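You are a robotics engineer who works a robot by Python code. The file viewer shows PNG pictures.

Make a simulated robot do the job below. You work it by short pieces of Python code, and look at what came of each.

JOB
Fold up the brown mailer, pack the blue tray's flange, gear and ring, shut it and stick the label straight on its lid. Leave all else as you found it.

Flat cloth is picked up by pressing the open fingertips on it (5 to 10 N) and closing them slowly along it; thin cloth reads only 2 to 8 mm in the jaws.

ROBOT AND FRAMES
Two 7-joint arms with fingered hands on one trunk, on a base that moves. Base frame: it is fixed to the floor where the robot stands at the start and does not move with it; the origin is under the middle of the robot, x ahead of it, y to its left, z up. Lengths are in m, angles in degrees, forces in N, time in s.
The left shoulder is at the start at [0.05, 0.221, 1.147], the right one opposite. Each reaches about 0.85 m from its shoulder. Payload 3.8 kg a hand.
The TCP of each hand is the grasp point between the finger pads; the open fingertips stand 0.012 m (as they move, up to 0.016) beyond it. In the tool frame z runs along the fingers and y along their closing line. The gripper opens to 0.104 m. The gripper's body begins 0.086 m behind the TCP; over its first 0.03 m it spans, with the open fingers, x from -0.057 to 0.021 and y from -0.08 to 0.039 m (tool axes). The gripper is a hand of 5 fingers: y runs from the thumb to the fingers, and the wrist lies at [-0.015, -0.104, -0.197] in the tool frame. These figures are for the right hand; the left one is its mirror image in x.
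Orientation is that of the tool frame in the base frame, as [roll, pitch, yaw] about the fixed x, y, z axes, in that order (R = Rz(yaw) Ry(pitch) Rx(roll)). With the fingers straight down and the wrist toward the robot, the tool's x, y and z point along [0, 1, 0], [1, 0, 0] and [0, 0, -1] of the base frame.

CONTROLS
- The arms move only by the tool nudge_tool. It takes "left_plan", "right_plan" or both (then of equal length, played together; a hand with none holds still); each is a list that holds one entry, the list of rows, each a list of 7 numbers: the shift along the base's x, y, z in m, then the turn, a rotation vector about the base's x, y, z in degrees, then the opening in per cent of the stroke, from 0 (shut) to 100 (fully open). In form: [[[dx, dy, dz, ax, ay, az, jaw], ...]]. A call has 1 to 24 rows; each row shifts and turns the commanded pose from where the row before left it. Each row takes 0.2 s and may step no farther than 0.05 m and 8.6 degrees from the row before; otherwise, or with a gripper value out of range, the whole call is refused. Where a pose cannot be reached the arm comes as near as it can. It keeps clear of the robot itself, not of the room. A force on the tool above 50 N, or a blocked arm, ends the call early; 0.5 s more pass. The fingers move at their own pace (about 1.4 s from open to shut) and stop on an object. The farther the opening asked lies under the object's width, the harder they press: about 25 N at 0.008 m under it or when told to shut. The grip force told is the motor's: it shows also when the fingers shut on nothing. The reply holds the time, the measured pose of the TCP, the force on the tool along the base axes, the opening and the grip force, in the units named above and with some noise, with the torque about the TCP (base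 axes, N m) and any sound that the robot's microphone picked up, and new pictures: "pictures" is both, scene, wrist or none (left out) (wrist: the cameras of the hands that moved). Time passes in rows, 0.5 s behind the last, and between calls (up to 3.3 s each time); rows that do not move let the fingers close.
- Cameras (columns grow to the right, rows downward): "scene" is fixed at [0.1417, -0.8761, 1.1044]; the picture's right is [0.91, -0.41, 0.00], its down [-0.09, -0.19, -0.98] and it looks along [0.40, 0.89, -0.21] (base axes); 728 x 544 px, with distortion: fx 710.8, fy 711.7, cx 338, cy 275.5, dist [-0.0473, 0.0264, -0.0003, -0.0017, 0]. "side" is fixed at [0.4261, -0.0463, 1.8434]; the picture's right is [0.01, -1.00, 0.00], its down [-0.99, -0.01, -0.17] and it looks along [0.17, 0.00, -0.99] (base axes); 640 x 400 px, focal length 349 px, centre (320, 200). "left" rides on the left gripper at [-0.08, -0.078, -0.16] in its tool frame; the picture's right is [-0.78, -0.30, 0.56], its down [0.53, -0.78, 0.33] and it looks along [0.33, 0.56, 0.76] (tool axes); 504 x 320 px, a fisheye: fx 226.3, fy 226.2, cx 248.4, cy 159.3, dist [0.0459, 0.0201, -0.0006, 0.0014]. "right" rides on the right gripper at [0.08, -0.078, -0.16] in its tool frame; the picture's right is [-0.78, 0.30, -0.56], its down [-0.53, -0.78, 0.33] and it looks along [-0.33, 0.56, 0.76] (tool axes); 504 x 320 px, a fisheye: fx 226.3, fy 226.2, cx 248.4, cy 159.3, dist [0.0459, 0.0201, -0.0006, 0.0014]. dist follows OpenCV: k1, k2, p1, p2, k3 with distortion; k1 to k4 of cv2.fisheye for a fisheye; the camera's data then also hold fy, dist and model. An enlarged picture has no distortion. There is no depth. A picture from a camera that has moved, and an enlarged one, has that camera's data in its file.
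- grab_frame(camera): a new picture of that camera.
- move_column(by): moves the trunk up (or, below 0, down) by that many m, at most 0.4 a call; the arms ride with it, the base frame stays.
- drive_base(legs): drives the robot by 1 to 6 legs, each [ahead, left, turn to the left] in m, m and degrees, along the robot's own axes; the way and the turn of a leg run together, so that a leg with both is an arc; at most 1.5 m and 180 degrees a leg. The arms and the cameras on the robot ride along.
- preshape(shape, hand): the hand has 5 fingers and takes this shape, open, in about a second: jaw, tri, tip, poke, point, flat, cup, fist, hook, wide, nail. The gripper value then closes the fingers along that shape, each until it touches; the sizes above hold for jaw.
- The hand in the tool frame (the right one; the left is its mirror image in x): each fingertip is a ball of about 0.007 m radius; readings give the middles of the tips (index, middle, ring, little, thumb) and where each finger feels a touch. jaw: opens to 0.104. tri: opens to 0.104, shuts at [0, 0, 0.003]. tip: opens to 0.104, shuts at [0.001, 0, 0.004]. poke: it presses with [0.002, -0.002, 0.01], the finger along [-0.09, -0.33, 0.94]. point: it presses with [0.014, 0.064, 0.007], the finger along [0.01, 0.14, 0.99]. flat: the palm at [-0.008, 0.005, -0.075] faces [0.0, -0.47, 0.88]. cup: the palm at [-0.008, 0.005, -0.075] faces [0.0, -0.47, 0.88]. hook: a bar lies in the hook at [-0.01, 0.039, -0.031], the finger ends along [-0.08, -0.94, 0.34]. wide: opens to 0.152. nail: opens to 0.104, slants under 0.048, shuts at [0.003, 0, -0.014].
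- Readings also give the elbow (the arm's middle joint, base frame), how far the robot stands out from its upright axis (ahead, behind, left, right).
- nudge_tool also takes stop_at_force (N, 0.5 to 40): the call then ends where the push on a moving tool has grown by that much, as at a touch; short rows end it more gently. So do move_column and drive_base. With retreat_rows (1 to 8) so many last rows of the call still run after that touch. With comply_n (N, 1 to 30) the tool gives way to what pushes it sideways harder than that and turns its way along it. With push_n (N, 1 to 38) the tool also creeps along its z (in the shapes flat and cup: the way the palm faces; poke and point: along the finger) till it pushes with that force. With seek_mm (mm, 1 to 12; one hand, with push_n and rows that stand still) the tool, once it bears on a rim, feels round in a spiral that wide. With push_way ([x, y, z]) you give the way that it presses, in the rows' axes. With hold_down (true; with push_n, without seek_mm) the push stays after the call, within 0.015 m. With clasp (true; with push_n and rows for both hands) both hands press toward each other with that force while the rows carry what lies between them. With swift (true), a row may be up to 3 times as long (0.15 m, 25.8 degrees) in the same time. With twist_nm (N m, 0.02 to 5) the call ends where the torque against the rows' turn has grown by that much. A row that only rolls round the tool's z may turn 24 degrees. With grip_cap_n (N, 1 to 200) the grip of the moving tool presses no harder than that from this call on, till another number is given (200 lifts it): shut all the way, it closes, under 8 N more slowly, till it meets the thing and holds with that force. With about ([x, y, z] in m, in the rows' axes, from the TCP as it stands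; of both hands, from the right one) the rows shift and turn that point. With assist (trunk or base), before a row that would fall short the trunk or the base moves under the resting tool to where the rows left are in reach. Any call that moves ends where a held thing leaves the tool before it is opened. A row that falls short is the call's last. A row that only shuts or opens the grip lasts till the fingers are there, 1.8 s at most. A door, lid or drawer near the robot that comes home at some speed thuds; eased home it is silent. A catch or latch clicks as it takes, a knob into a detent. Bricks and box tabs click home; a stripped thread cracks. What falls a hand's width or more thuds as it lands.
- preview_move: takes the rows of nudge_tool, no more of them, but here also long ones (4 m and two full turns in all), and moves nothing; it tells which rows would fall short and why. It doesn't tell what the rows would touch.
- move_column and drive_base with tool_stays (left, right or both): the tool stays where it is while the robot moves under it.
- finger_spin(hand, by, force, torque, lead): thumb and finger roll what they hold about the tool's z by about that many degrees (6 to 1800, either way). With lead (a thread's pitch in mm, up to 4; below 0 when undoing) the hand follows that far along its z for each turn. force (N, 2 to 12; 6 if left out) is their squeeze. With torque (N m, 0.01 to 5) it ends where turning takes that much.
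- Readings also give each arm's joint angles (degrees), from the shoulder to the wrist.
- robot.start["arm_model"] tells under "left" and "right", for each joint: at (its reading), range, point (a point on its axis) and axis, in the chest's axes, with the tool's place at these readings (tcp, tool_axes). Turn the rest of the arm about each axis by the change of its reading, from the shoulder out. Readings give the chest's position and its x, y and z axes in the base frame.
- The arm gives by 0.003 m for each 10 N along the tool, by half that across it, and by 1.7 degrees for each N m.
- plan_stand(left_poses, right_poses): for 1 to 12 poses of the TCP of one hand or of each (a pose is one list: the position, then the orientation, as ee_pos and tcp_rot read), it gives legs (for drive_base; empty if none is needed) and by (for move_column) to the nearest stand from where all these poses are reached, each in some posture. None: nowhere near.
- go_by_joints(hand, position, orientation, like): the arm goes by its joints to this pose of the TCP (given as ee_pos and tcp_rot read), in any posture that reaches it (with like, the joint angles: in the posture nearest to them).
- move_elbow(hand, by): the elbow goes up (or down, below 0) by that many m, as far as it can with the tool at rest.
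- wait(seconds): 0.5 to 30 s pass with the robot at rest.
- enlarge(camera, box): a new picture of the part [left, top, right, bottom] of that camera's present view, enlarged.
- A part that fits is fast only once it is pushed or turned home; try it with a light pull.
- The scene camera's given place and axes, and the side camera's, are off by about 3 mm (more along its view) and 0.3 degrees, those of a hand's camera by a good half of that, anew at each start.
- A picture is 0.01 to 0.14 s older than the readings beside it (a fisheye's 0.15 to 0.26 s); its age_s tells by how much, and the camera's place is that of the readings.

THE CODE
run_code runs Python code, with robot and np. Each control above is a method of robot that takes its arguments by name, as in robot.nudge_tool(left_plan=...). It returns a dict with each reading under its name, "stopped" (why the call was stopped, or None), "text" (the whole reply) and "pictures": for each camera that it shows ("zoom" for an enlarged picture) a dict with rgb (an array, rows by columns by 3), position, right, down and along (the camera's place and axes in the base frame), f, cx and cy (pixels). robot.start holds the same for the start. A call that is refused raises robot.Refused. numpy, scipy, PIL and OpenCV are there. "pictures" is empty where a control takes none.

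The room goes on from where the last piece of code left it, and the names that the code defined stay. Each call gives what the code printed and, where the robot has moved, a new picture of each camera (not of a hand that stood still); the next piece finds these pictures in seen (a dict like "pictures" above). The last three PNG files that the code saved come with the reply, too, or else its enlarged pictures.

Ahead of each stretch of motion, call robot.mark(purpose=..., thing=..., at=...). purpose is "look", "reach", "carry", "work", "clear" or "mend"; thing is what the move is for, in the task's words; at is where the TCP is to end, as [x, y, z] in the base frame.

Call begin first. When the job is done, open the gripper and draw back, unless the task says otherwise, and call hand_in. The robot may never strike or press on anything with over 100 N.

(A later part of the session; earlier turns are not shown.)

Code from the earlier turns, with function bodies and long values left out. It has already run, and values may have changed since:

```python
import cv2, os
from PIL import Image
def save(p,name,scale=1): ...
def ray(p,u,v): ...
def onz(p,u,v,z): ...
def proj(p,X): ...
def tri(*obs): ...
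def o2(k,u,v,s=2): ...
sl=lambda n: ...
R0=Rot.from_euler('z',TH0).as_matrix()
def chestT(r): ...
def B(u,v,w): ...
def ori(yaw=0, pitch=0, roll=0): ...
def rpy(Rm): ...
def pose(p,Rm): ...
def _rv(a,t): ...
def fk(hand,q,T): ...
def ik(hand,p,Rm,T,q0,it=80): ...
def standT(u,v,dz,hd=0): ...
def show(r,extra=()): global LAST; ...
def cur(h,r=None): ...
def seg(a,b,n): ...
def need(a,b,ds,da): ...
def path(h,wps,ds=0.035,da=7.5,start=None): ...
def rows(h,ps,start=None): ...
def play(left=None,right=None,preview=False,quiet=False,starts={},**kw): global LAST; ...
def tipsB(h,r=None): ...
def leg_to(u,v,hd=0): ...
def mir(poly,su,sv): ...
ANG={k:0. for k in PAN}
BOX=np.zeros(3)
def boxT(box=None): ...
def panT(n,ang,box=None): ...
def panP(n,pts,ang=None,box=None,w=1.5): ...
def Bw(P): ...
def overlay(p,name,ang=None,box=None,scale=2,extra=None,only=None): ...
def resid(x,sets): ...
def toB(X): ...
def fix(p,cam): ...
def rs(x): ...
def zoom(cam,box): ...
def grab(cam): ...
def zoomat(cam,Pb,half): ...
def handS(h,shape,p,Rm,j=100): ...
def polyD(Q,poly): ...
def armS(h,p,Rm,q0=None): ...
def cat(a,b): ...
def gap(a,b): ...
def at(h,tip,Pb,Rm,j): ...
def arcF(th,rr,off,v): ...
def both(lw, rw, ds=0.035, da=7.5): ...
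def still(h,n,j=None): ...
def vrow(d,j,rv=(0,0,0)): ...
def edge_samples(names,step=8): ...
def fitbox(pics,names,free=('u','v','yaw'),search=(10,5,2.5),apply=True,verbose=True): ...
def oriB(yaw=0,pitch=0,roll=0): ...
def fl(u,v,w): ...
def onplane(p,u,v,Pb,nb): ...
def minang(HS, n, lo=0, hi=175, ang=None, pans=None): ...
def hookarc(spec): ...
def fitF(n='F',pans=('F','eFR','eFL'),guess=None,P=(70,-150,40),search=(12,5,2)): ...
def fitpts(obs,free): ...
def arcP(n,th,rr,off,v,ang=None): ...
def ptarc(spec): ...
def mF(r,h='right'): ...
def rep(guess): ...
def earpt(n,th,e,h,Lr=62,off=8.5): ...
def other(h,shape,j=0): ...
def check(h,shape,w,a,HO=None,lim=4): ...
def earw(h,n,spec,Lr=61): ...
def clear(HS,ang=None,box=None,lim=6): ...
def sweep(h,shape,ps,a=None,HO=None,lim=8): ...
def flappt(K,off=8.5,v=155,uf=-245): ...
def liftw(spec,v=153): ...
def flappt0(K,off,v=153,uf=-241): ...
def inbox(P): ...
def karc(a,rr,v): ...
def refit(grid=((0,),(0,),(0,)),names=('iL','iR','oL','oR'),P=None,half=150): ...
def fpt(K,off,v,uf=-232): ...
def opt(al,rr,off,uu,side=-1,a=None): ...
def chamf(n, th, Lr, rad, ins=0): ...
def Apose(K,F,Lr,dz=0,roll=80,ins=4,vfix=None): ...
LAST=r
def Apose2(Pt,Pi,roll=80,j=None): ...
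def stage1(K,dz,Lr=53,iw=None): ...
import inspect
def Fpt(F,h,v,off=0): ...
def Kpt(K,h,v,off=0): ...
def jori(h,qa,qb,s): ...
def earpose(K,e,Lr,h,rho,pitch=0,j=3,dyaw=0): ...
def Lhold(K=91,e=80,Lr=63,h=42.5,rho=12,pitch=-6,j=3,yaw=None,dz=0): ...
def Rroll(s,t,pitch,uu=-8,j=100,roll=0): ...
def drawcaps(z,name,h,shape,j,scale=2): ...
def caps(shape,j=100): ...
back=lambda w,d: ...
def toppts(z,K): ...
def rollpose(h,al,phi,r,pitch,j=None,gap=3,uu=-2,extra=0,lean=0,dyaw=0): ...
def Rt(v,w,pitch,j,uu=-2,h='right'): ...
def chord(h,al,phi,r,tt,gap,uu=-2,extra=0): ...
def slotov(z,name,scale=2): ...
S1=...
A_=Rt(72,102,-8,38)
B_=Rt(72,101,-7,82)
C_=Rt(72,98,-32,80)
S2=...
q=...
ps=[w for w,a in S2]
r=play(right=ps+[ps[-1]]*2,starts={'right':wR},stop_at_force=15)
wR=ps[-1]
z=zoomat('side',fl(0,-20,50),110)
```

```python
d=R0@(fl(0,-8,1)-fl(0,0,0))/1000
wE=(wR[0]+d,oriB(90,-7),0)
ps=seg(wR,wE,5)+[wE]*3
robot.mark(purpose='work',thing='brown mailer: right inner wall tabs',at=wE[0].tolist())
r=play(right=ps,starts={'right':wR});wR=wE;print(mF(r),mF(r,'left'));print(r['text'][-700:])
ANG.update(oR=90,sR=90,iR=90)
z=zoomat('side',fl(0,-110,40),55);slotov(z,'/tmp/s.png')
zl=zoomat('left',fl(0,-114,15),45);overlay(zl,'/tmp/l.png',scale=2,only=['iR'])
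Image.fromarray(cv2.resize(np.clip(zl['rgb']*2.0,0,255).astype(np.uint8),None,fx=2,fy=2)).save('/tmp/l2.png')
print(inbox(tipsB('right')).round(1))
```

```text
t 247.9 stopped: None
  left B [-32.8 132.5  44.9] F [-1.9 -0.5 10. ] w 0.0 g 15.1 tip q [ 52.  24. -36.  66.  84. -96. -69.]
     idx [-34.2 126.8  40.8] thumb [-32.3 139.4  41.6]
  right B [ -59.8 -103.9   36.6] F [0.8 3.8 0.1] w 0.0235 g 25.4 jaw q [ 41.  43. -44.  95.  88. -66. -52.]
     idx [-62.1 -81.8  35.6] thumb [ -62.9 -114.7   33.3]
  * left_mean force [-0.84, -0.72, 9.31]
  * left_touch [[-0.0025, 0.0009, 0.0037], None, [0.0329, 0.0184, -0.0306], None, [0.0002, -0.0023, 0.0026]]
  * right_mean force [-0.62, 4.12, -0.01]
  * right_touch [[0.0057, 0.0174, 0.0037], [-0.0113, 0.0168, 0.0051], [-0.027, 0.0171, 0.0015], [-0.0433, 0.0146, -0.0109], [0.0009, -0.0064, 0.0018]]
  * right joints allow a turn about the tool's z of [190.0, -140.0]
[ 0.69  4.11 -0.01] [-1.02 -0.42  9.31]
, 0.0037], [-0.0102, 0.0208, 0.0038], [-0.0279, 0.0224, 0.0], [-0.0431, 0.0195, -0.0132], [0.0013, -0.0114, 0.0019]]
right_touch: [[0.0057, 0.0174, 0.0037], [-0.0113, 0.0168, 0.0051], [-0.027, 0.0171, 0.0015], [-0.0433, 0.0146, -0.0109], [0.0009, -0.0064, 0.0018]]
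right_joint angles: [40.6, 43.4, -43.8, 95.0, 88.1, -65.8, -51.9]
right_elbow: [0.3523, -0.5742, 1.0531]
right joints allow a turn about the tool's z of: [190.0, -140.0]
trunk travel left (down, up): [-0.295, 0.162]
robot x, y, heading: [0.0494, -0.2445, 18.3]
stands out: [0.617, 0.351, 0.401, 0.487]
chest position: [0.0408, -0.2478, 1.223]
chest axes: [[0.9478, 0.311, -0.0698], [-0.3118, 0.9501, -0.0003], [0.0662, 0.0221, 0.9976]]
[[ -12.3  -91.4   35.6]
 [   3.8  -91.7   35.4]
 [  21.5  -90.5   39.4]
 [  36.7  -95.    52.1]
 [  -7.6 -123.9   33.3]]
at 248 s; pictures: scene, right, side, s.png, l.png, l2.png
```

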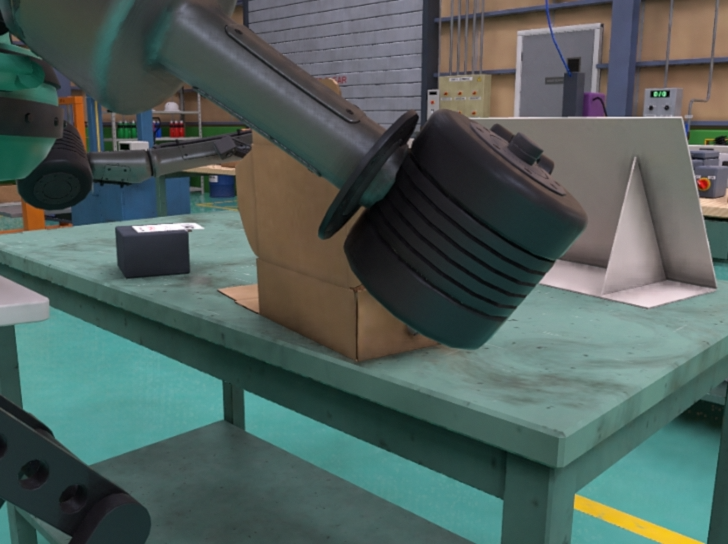

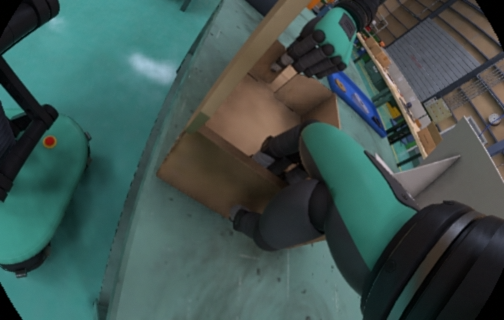

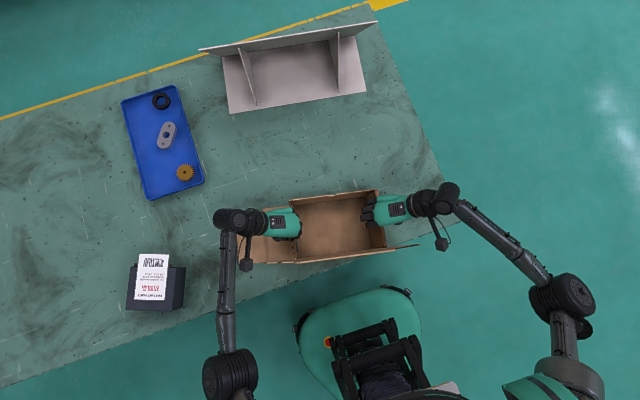

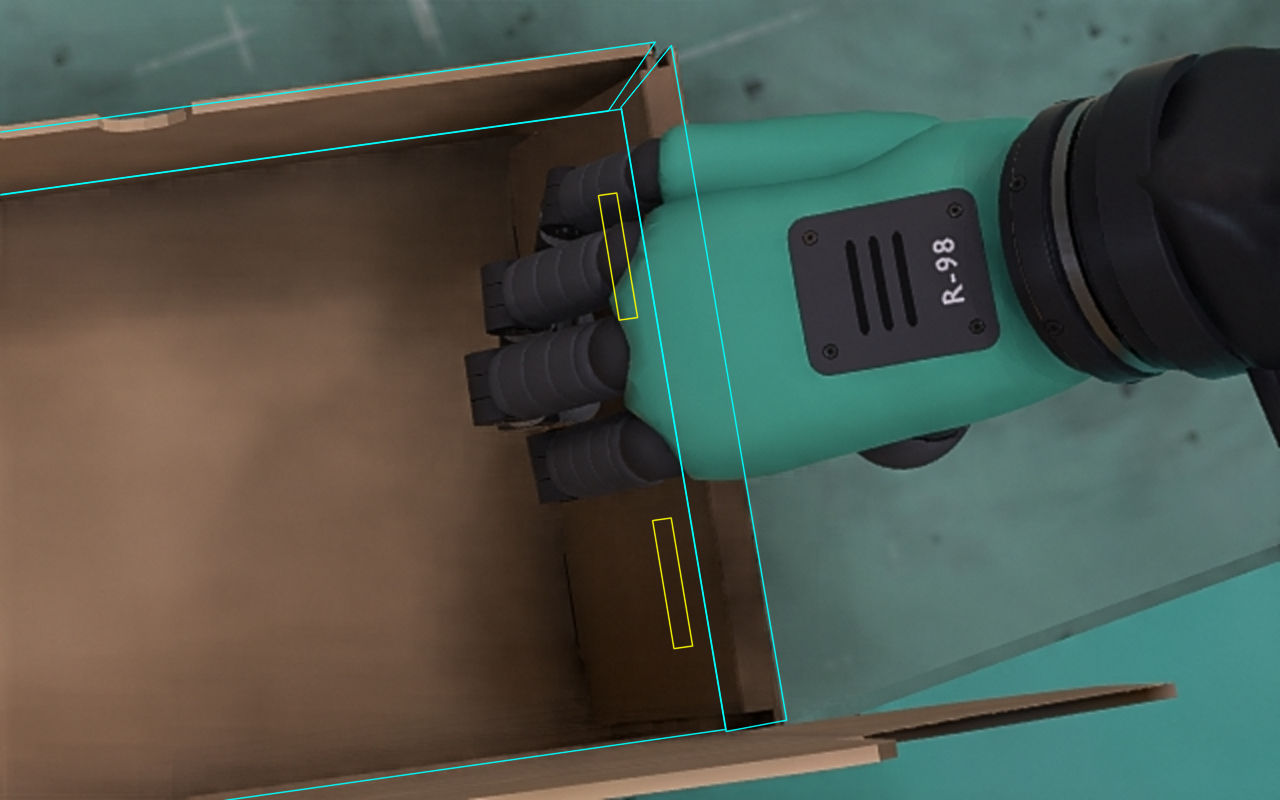

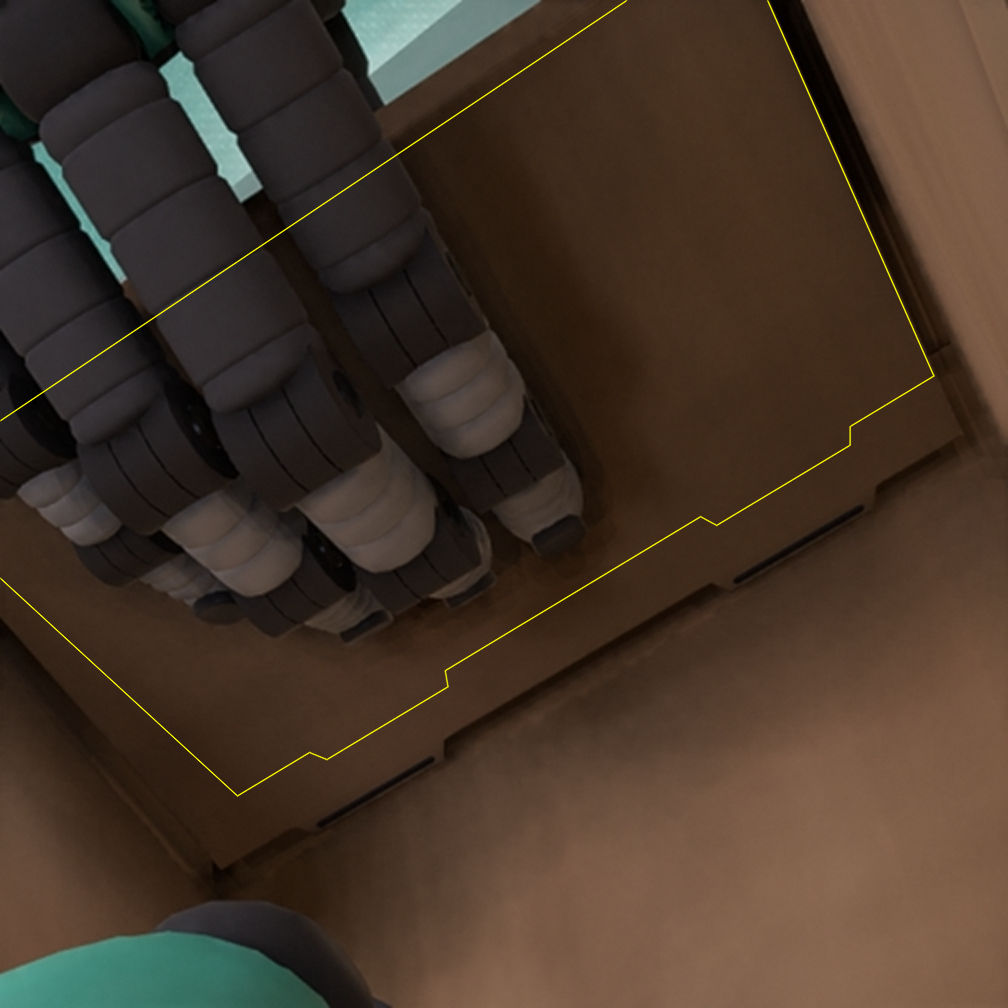

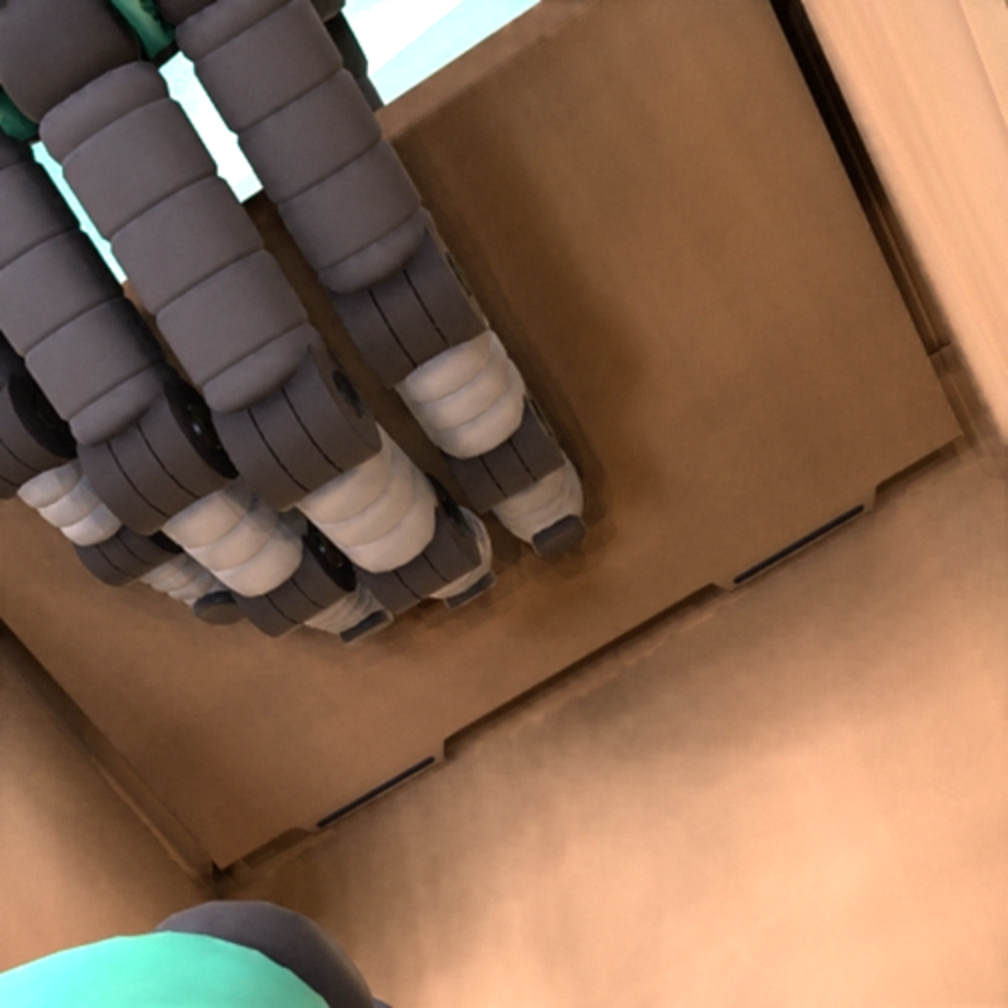

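```python
p,Rm=cur('right');T_=[inbox(toB(p+Rm@np.array(t)))[0].round(1) for t in LAST['right_touch'] if t];print(T_)
def hit(z,uv,ax,val):
    o=inbox(toB(z['position']))[0];d=inbox(toB(z['position']+0.1*np.array(ray(z,uv)).reshape(-1)[-3:]))[0]-o
    return (o+d*(val-o[ax])/d[ax]).round(1)
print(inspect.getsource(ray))
for nm,uv,uu in (('cornerK',(958,438),-70.8),('cornerF',(222,868),70.8),('tabK1',(873,502),-53.5),('tabK2',(727,589),-27.5),('tabF1',(441,760),27.5),('tabF2',(312,835),53.5)):
    uv=(np.array(uv)+0.5)/2-0.5;print(nm,hit(zl,uv,2,3),hit(zl,uv,0,uu))
print(inbox(toB(zl['position'])))
zs=zoomat('side',fl(-60,-112,60),22);overlay(zs,'/tmp/a.png',scale=2,only=['oR','sR','floor','K'])
zl2=zoomat('left',fl(-65,-115,75),18);Image.fromarray(cv2.resize(np.clip(zl2['rgb']*2.0,0,255).astype(np.uint8),None,fx=2,fy=2)).save('/tmp/b.png')
zr=zoomat('right',fl(-70,-118,75),40);Image.fromarray(cv2.resize(np.clip(zr['rgb']*1.5,0,255).astype(np.uint8),None,fx=2,fy=2)).save('/tmp/c.png')
```

```text
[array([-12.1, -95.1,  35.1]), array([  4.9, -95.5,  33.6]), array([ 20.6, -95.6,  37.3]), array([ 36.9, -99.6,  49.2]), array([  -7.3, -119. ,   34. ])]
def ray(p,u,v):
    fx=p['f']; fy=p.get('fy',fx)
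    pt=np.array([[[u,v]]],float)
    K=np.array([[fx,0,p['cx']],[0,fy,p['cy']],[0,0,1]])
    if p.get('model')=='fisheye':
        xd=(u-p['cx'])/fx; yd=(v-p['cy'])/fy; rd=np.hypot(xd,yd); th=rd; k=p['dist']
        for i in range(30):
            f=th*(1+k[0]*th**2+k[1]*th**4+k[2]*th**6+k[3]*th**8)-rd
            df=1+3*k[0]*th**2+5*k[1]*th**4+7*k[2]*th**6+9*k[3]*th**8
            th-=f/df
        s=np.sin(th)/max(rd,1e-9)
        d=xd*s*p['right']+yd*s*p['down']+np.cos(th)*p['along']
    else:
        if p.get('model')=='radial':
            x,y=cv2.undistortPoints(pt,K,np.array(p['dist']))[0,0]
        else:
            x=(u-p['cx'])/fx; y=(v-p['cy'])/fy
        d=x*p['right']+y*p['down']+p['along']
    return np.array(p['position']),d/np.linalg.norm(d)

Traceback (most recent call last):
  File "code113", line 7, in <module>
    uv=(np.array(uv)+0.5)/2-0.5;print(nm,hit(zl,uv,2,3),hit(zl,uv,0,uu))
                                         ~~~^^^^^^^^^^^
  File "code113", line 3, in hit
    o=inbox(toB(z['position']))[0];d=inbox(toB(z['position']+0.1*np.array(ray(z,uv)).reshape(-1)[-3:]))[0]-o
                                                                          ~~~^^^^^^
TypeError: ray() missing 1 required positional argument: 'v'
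at 248 s; pictures: none, as the robot has not moved
```

```python
def hit(z,uv,ax,val):
    o_,d_=ray(z,*uv);o=inbox(toB(o_))[0];d=inbox(toB(o_+0.1*d_))[0]-o
    return (o+d*(val-o[ax])/d[ax]).round(1)
for nm,uv,uu in (('cornerK',(958,438),-70.8),('cornerF',(222,868),70.8),('tabK1',(873,502),-53.5),('tabK2',(727,589),-27.5),('tabF1',(441,760),27.5),('tabF2',(312,835),53.5)):
    uv=(np.array(uv)+0.5)/2-0.5;print(nm,hit(zl,uv,2,3),hit(zl,uv,0,uu))
print(inbox(toB(zl['position'])))
zs=zoomat('side',fl(-60,-112,60),22);overlay(zs,'/tmp/a.png',scale=2,only=['oR','sR','floor','K'])
zl2=zoomat('left',fl(-65,-115,75),18);Image.fromarray(cv2.resize(np.clip(zl2['rgb']*2.0,0,255).astype(np.uint8),None,fx=2,fy=2)).save('/tmp/b.png')
zr=zoomat('right',fl(-70,-118,75),40);Image.fromarray(cv2.resize(np.clip(zr['rgb']*1.5,0,255).astype(np.uint8),None,fx=2,fy=2)).save('/tmp/c.png')
```

```text
cornerK [-69.9 -99.3   3. ] [-70.8  25.   87.2]
cornerF [  75.9 -101.1    3. ] [ 70.8 -90.4  10.2]
tabK1 [-53.5 -96.1   3. ] [-53.5 -96.    3.1]
tabK2 [-26.1 -96.    3. ] [-27.5 -86.9   9.2]
tabF1 [ 30.3 -95.6   3. ] [ 27.5 -87.1   8.8]
tabF2 [ 57.1 -96.    3. ] [ 53.5 -87.5   8.8]
[[-72.1133 209.8975 212.4   ]]
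at 248 s; pictures: a.png, b.png, c.png
```

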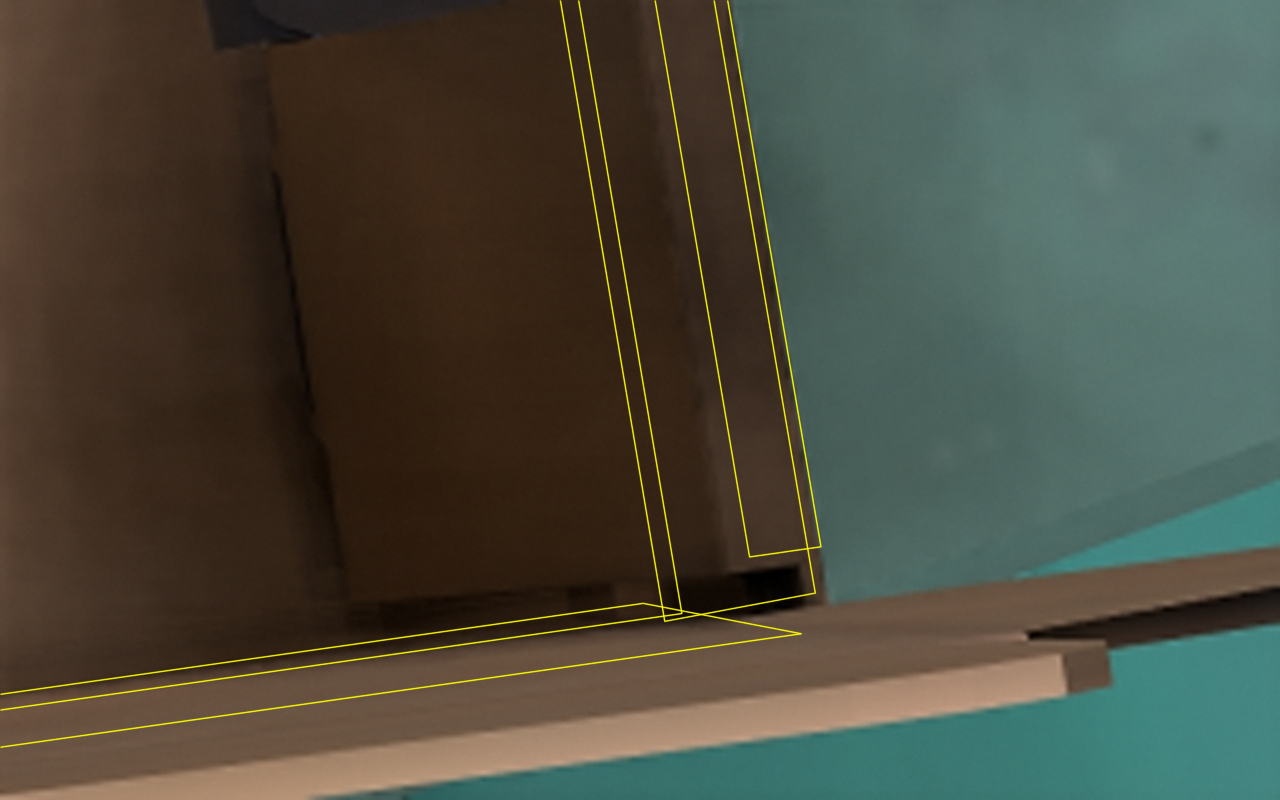

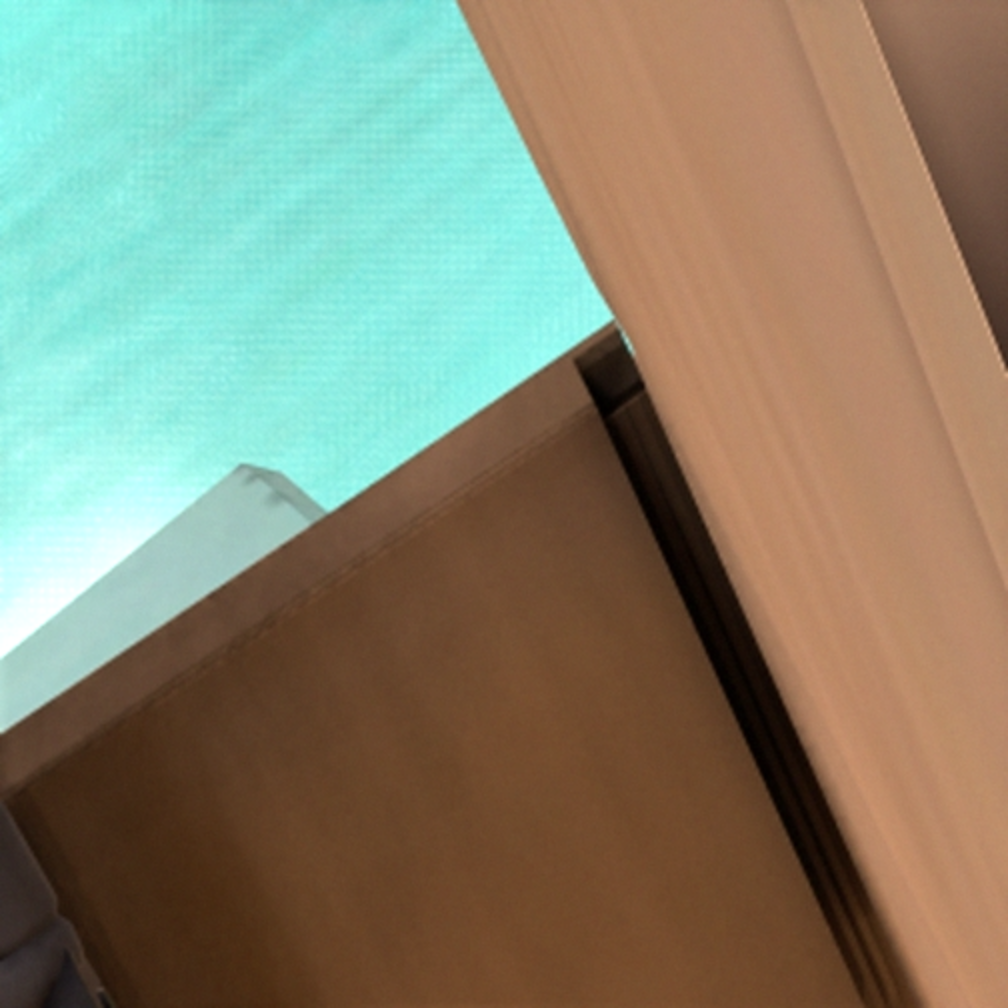

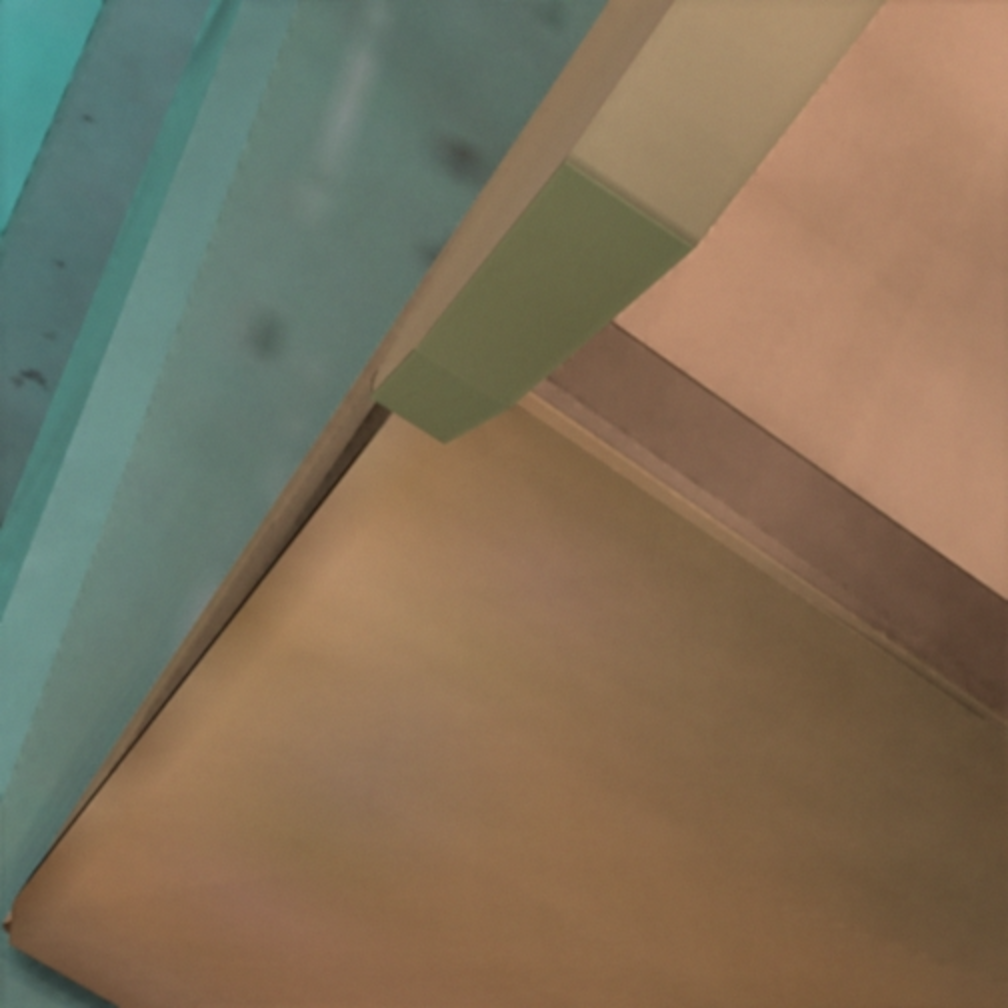

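```python
p,Rm=cur('right');th=Bw(tipsB('right')[4])[0]
Rn=oriB(90,-17);dR=Rn@wR[1].T
wT=(th+dR@(wR[0]-th),Rn,0)
print(inbox(toB(wR[0])),inbox(toB(wT[0])))
robot.mark(purpose='work',thing='brown mailer: right inner wall tabs',at=wT[0].tolist())
r=play(right=seg(wR,wT,4)+[wT]*4,starts={'right':wR});wR=wT;print(mF(r),mF(r,'left'));print([l for l in r['text'].split('\n') if 'sound' in l or 'click' in l or 'hear' in l])
zl=zoomat('left',fl(0,-114,15),45)
Image.fromarray(cv2.resize(np.clip(zl['rgb']*2.0,0,255).astype(np.uint8),None,fx=2,fy=2)).save('/tmp/l2.png')
print(inbox(tipsB('right')).round(1))
```

```text
[[  -5.     -116.5508   39.2091]] [[  -5.     -117.6913   40.3994]]
t 249.8 stopped: None
  left B [-32.7 131.9  45. ] F [-1.2 -0.1  9.1] w 0.0 g 14.9 tip q [ 52.  24. -36.  66.  84. -96. -69.]
     idx [-34.1 126.2  40.9] thumb [-32.2 138.8  41.7]
  right B [ -60.6 -106.7   37.9] F [-0.3 -2.1 -0.4] w 0.0195 g 25.2 jaw q [ 34.  44. -38.  94.  98. -62. -62.]
     idx [-63.6 -89.   39.7] thumb [ -62.8 -113.5   36.4]
  * left_mean force [-0.61, -0.77, 9.13]
  * left_touch [[-0.0017, 0.0011, 0.0038], None, [0.0335, 0.017, -0.0307], None, [0.0, -0.0027, 0.0029]]
  * right_mean force [-0.26, -0.28, -0.96]
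  * right_touch [[0.0062, 0.0123, 0.0016], [-0.0112, 0.0121, 0.0008], [-0.0273, 0.0116, -0.0024], [-0.043, 0.0147, -0.013], [0.001, -0.0035, 0.0018]]
  * right joints allow a turn about the tool's z of [150.0, -130.0]
[-0.33 -0.19 -0.96] [-0.82 -0.54  9.13]
[]
[[ -12.5  -98.7   39.7]
 [   4.3  -98.    40.8]
 [  21.6  -98.3   43.8]
 [  36.3 -101.3   55.5]
 [  -7.7 -122.8   36.4]]
at 250 s; pictures: scene, right, side, l2.png
```

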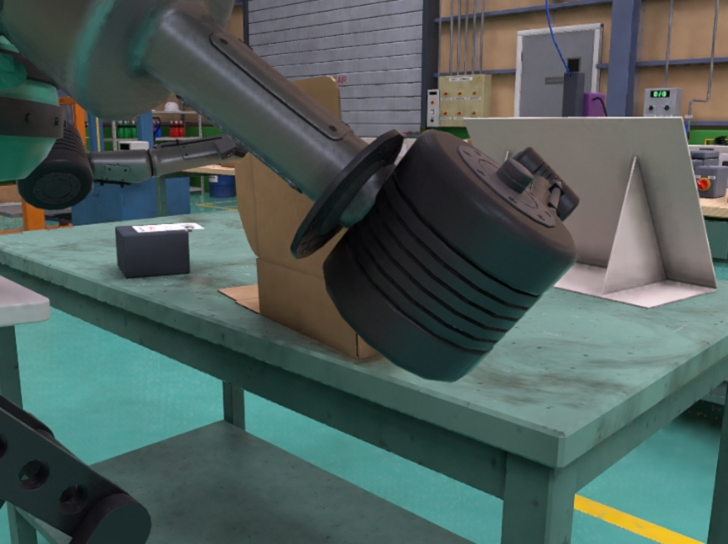

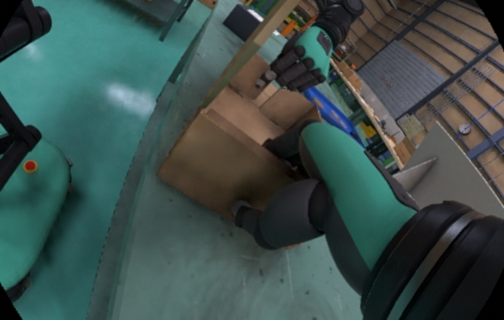

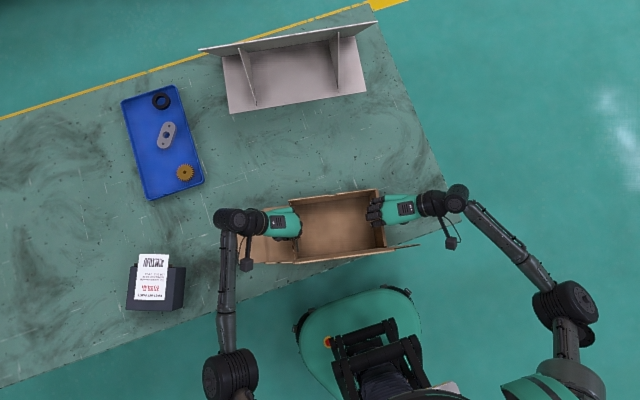

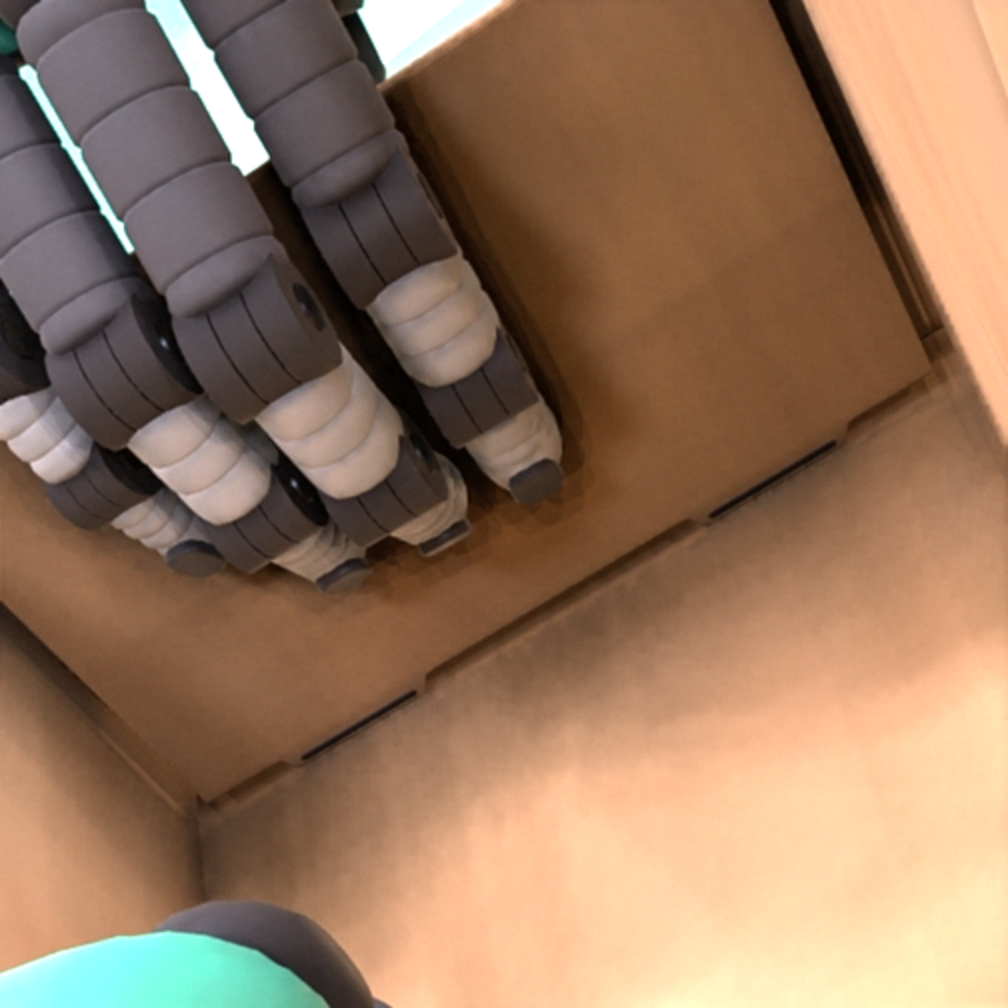

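```python
p,Rm=cur('right');print([inbox(toB(p+Rm@np.array(t)))[0].round(1) for t in LAST['right_touch'] if t])
for nm,uv,uu in (('cornerK',(930,372),-70.8),('cornerF',(205,803),70.8),('tabK1',(843,447),-53.5),('tabK2',(708,526),-27.5),('tabF1',(424,695),27.5),('tabF2',(300,766),53.5),('floorcornerF',(203,826),76),('top',(385,92),-8)):
    uv=(np.array(uv)+0.5)/2-0.5;print(nm,hit(zl,uv,2,3),hit(zl,uv,0,uu))
br=lambda z,name,g=2.0:Image.fromarray(cv2.resize(np.clip(z['rgb']*g,0,255).astype(np.uint8),None,fx=2,fy=2,interpolation=cv2.INTER_CUBIC)).save(name)
zs=zoomat('side',fl(-55,-112,40),22);zs2=dict(zs);zs2['rgb']=np.clip(zs['rgb']*2.2,0,255).astype(np.uint8);slotov(zs2,'/tmp/a.png')
br(zoomat('left',fl(-45,-108,8),18),'/tmp/b.png',2.3)
br(zoomat('right',fl(-60,-118,75),40),'/tmp/c.png',1.5)
```

```text
[array([ -12.9, -103.5,   39.9]), array([   4.5, -103.9,   40.7]), array([  20.6, -105.3,   43.7]), array([  36.2, -105.4,   54.8]), array([  -7.7, -118.6,   35.2])]
cornerK [ -70.  -119.7    3. ] [-70.8  23.5  94.1]
cornerF [  78.8 -121.3    3. ] [  70.8 -103.8   14.1]
tabK1 [ -52. -114.    3.] [-53.5 -90.2  18.4]
tabK2 [ -26.1 -114.5    3. ] [ -27.5 -104.3    9.6]
tabF1 [  31.7 -114.9    3. ] [  27.5 -101.8   11.5]
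tabF2 [  58.2 -115.9    3. ] [  53.5 -104.2   10.5]
floorcornerF [  79.6 -115.4    3. ] [  76.  -107.7    8. ]
top [  13.  -332.3    3. ] [  -8.  -198.2   54.9]
at 250 s; pictures: a.png, b.png, c.png
```

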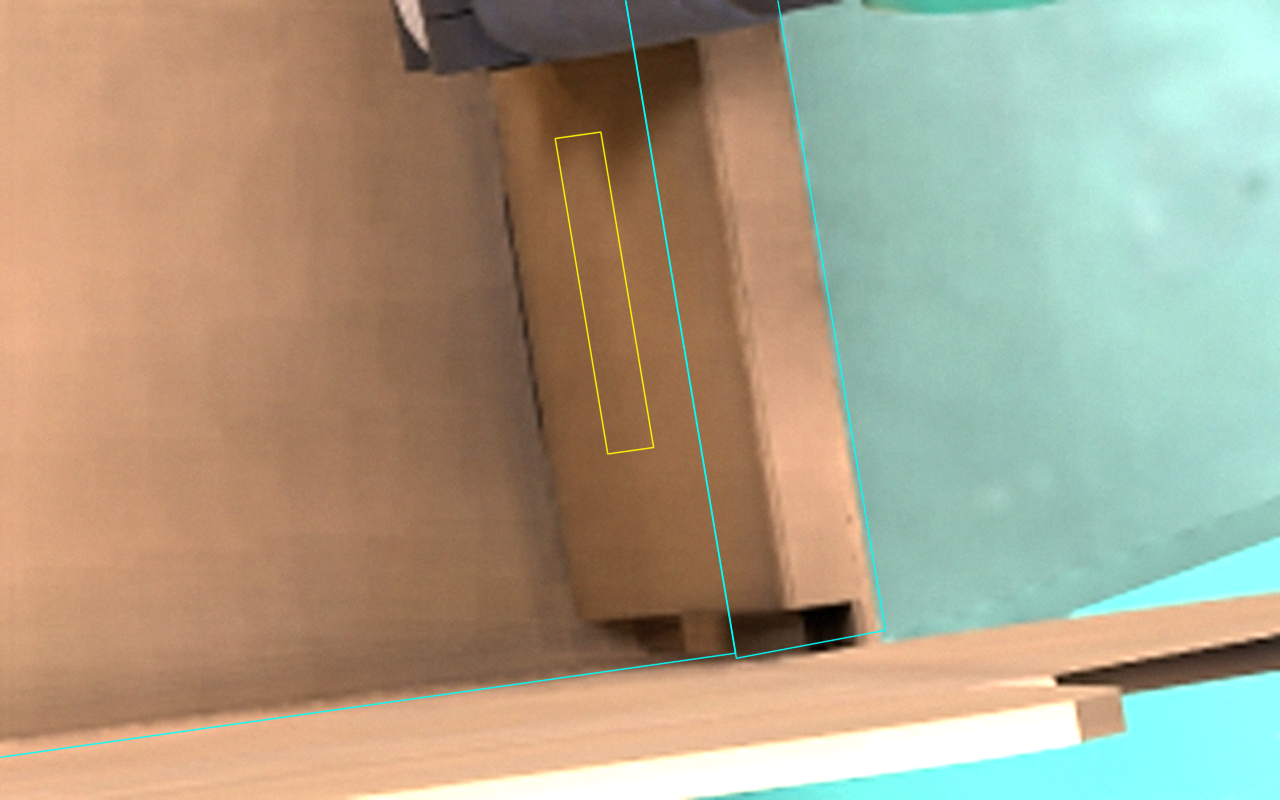

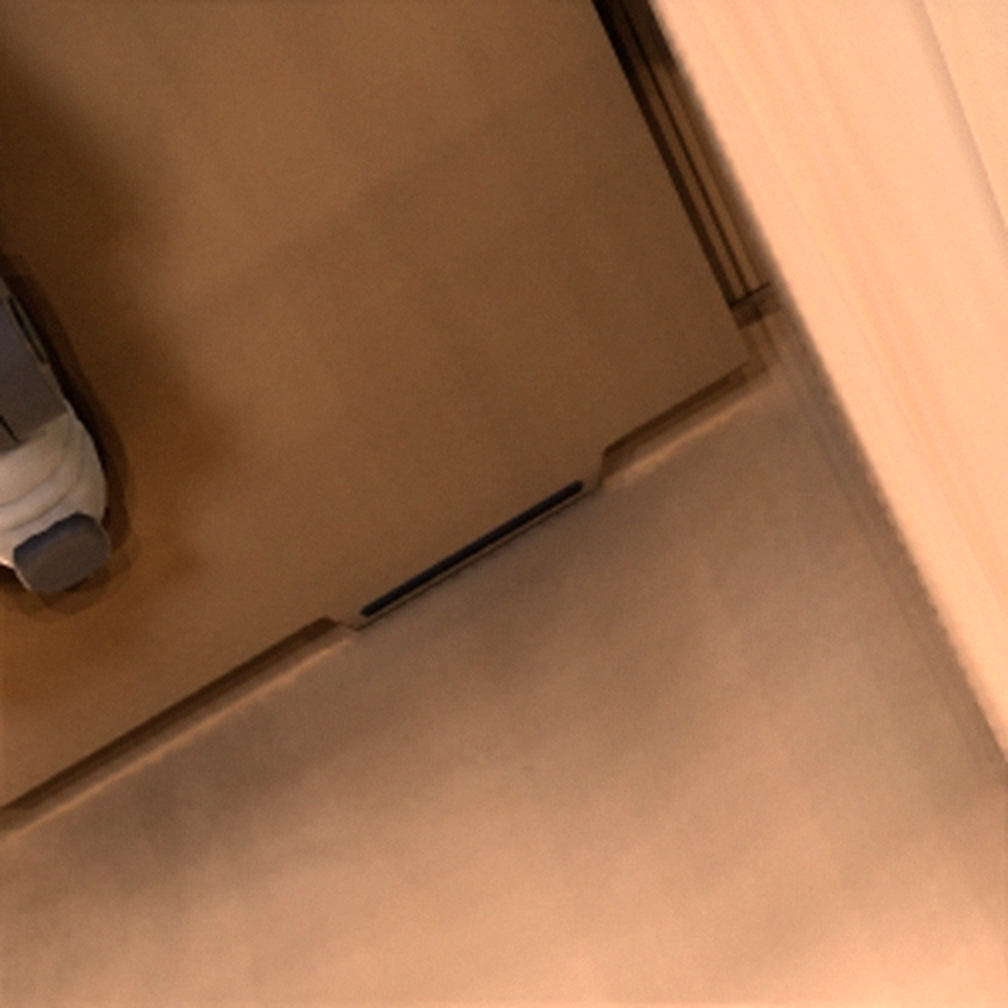

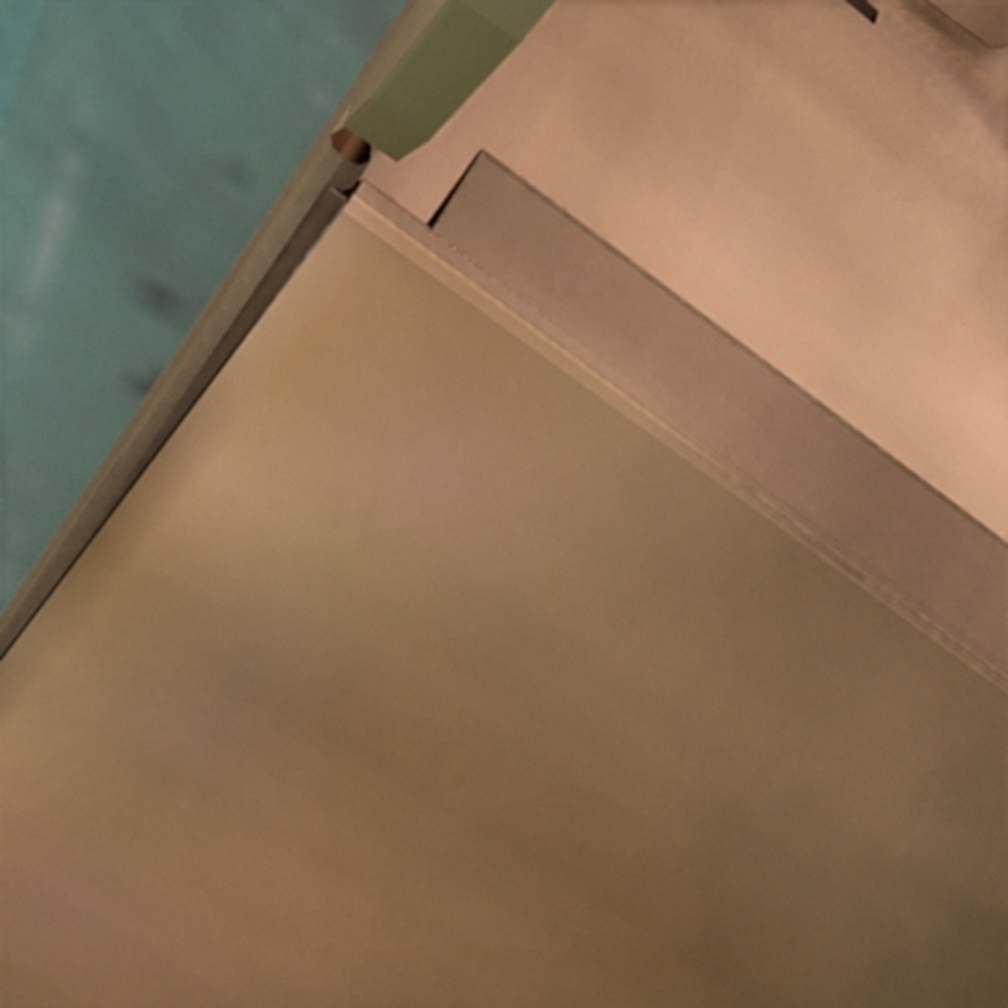

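```python
wa=(wR[0],wR[1],17)
wb=(Bw(fl(-5,-114.5,22))[0],oriB(90,-9),19)
wc=(Bw(fl(-5,-116.5,22))[0],oriB(90,-9),0)
wd=(Bw(fl(-5,-117,23))[0],oriB(90,-16),0)
print(check('right','jaw',(wc[0],wc[1],10),{**ANG,'sR':90,'iR':90},lim=12))
ps=[wa]+seg(wa,wb,3)+[(wb[0],wb[1],0)]+seg(wc,wd,3)+[wd]*3
robot.mark(purpose='work',thing='brown mailer: right inner wall tabs',at=wd[0].tolist())
r=play(right=ps,starts={'right':wR});wR=wd;print(mF(r),mF(r,'left'));print([l for l in r['text'].split('\n') if 'sound' in l or 'click' in l or 'hear' in l])
br(zoomat('left',fl(0,-114,15),45),'/tmp/l2.png')
zs=zoomat('side',fl(-55,-112,40),22);zs2=dict(zs);zs2['rgb']=np.clip(zs['rgb']*2.2,0,255).astype(np.uint8);slotov(zs2,'/tmp/a.png')
print(inbox(tipsB('right')).round(1))
```

```text
({'floor:fin': 9.6, 'floor:th': 8.7, 'eFR:fin': 2.2, 'eFR:th': 6.0, 'eKR:fin': 5.0, 'eKR:th': 0.4, 'oR:fin': 5.4, 'oR:palm': 10.5, 'oR:th': -3.0, 'sR:palm': 7.9, 'iR:fin': -1.1, 'iR:palm': 9.2, 'iR:th': 3.5, 'table:th': 10.5}, None, 0, [39, 43, -43, 93, 90, -64, -56])
t 252.6 stopped: None
  left B [-32.6 132.4  45. ] F [-0.  -0.7  8.8] w 0.0 g 14.9 tip q [ 52.  24. -37.  66.  84. -96. -69.]
     idx [-34.1 126.7  40.9] thumb [-32.1 139.4  41.7]
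  right B [ -60.3 -106.7   21.2] F [-2.1  3.2  0.4] w 0.0141 g 25.0 jaw q [ 36.  44. -41.  92.  96. -62. -63.]
     idx [-65.  -94.   22.3] thumb [ -63.  -115.9   17.6]
  * left_mean force [0.38, -0.62, 9.04]
  * left_touch [[-0.0019, 0.0013, 0.004], None, [0.0331, 0.0189, -0.031], None, [-0.0004, -0.0021, 0.0036]]
  * right_mean force [-2.03, 1.78, 0.25]
  * right_touch [[0.0067, 0.0068, 0.0008], [-0.0118, 0.0073, 0.0018], [-0.0273, 0.0075, -0.0022], [-0.0489, 0.0187, -0.0582], [0.0003, -0.0055, 0.0027]]
  * right joints allow a turn about the tool's z of [150.0, -130.0]
[-1.37  2.32  0.25] [ 0.17 -0.71  9.04]
[]
[[ -13.2 -103.9   22.3]
 [   4.4 -104.1   20.7]
 [  20.6 -103.8   24.6]
 [  35.7 -103.5   38.4]
 [  -7.5 -125.2   17.6]]
at 253 s; pictures: scene, right, side, l2.png, a.png
```

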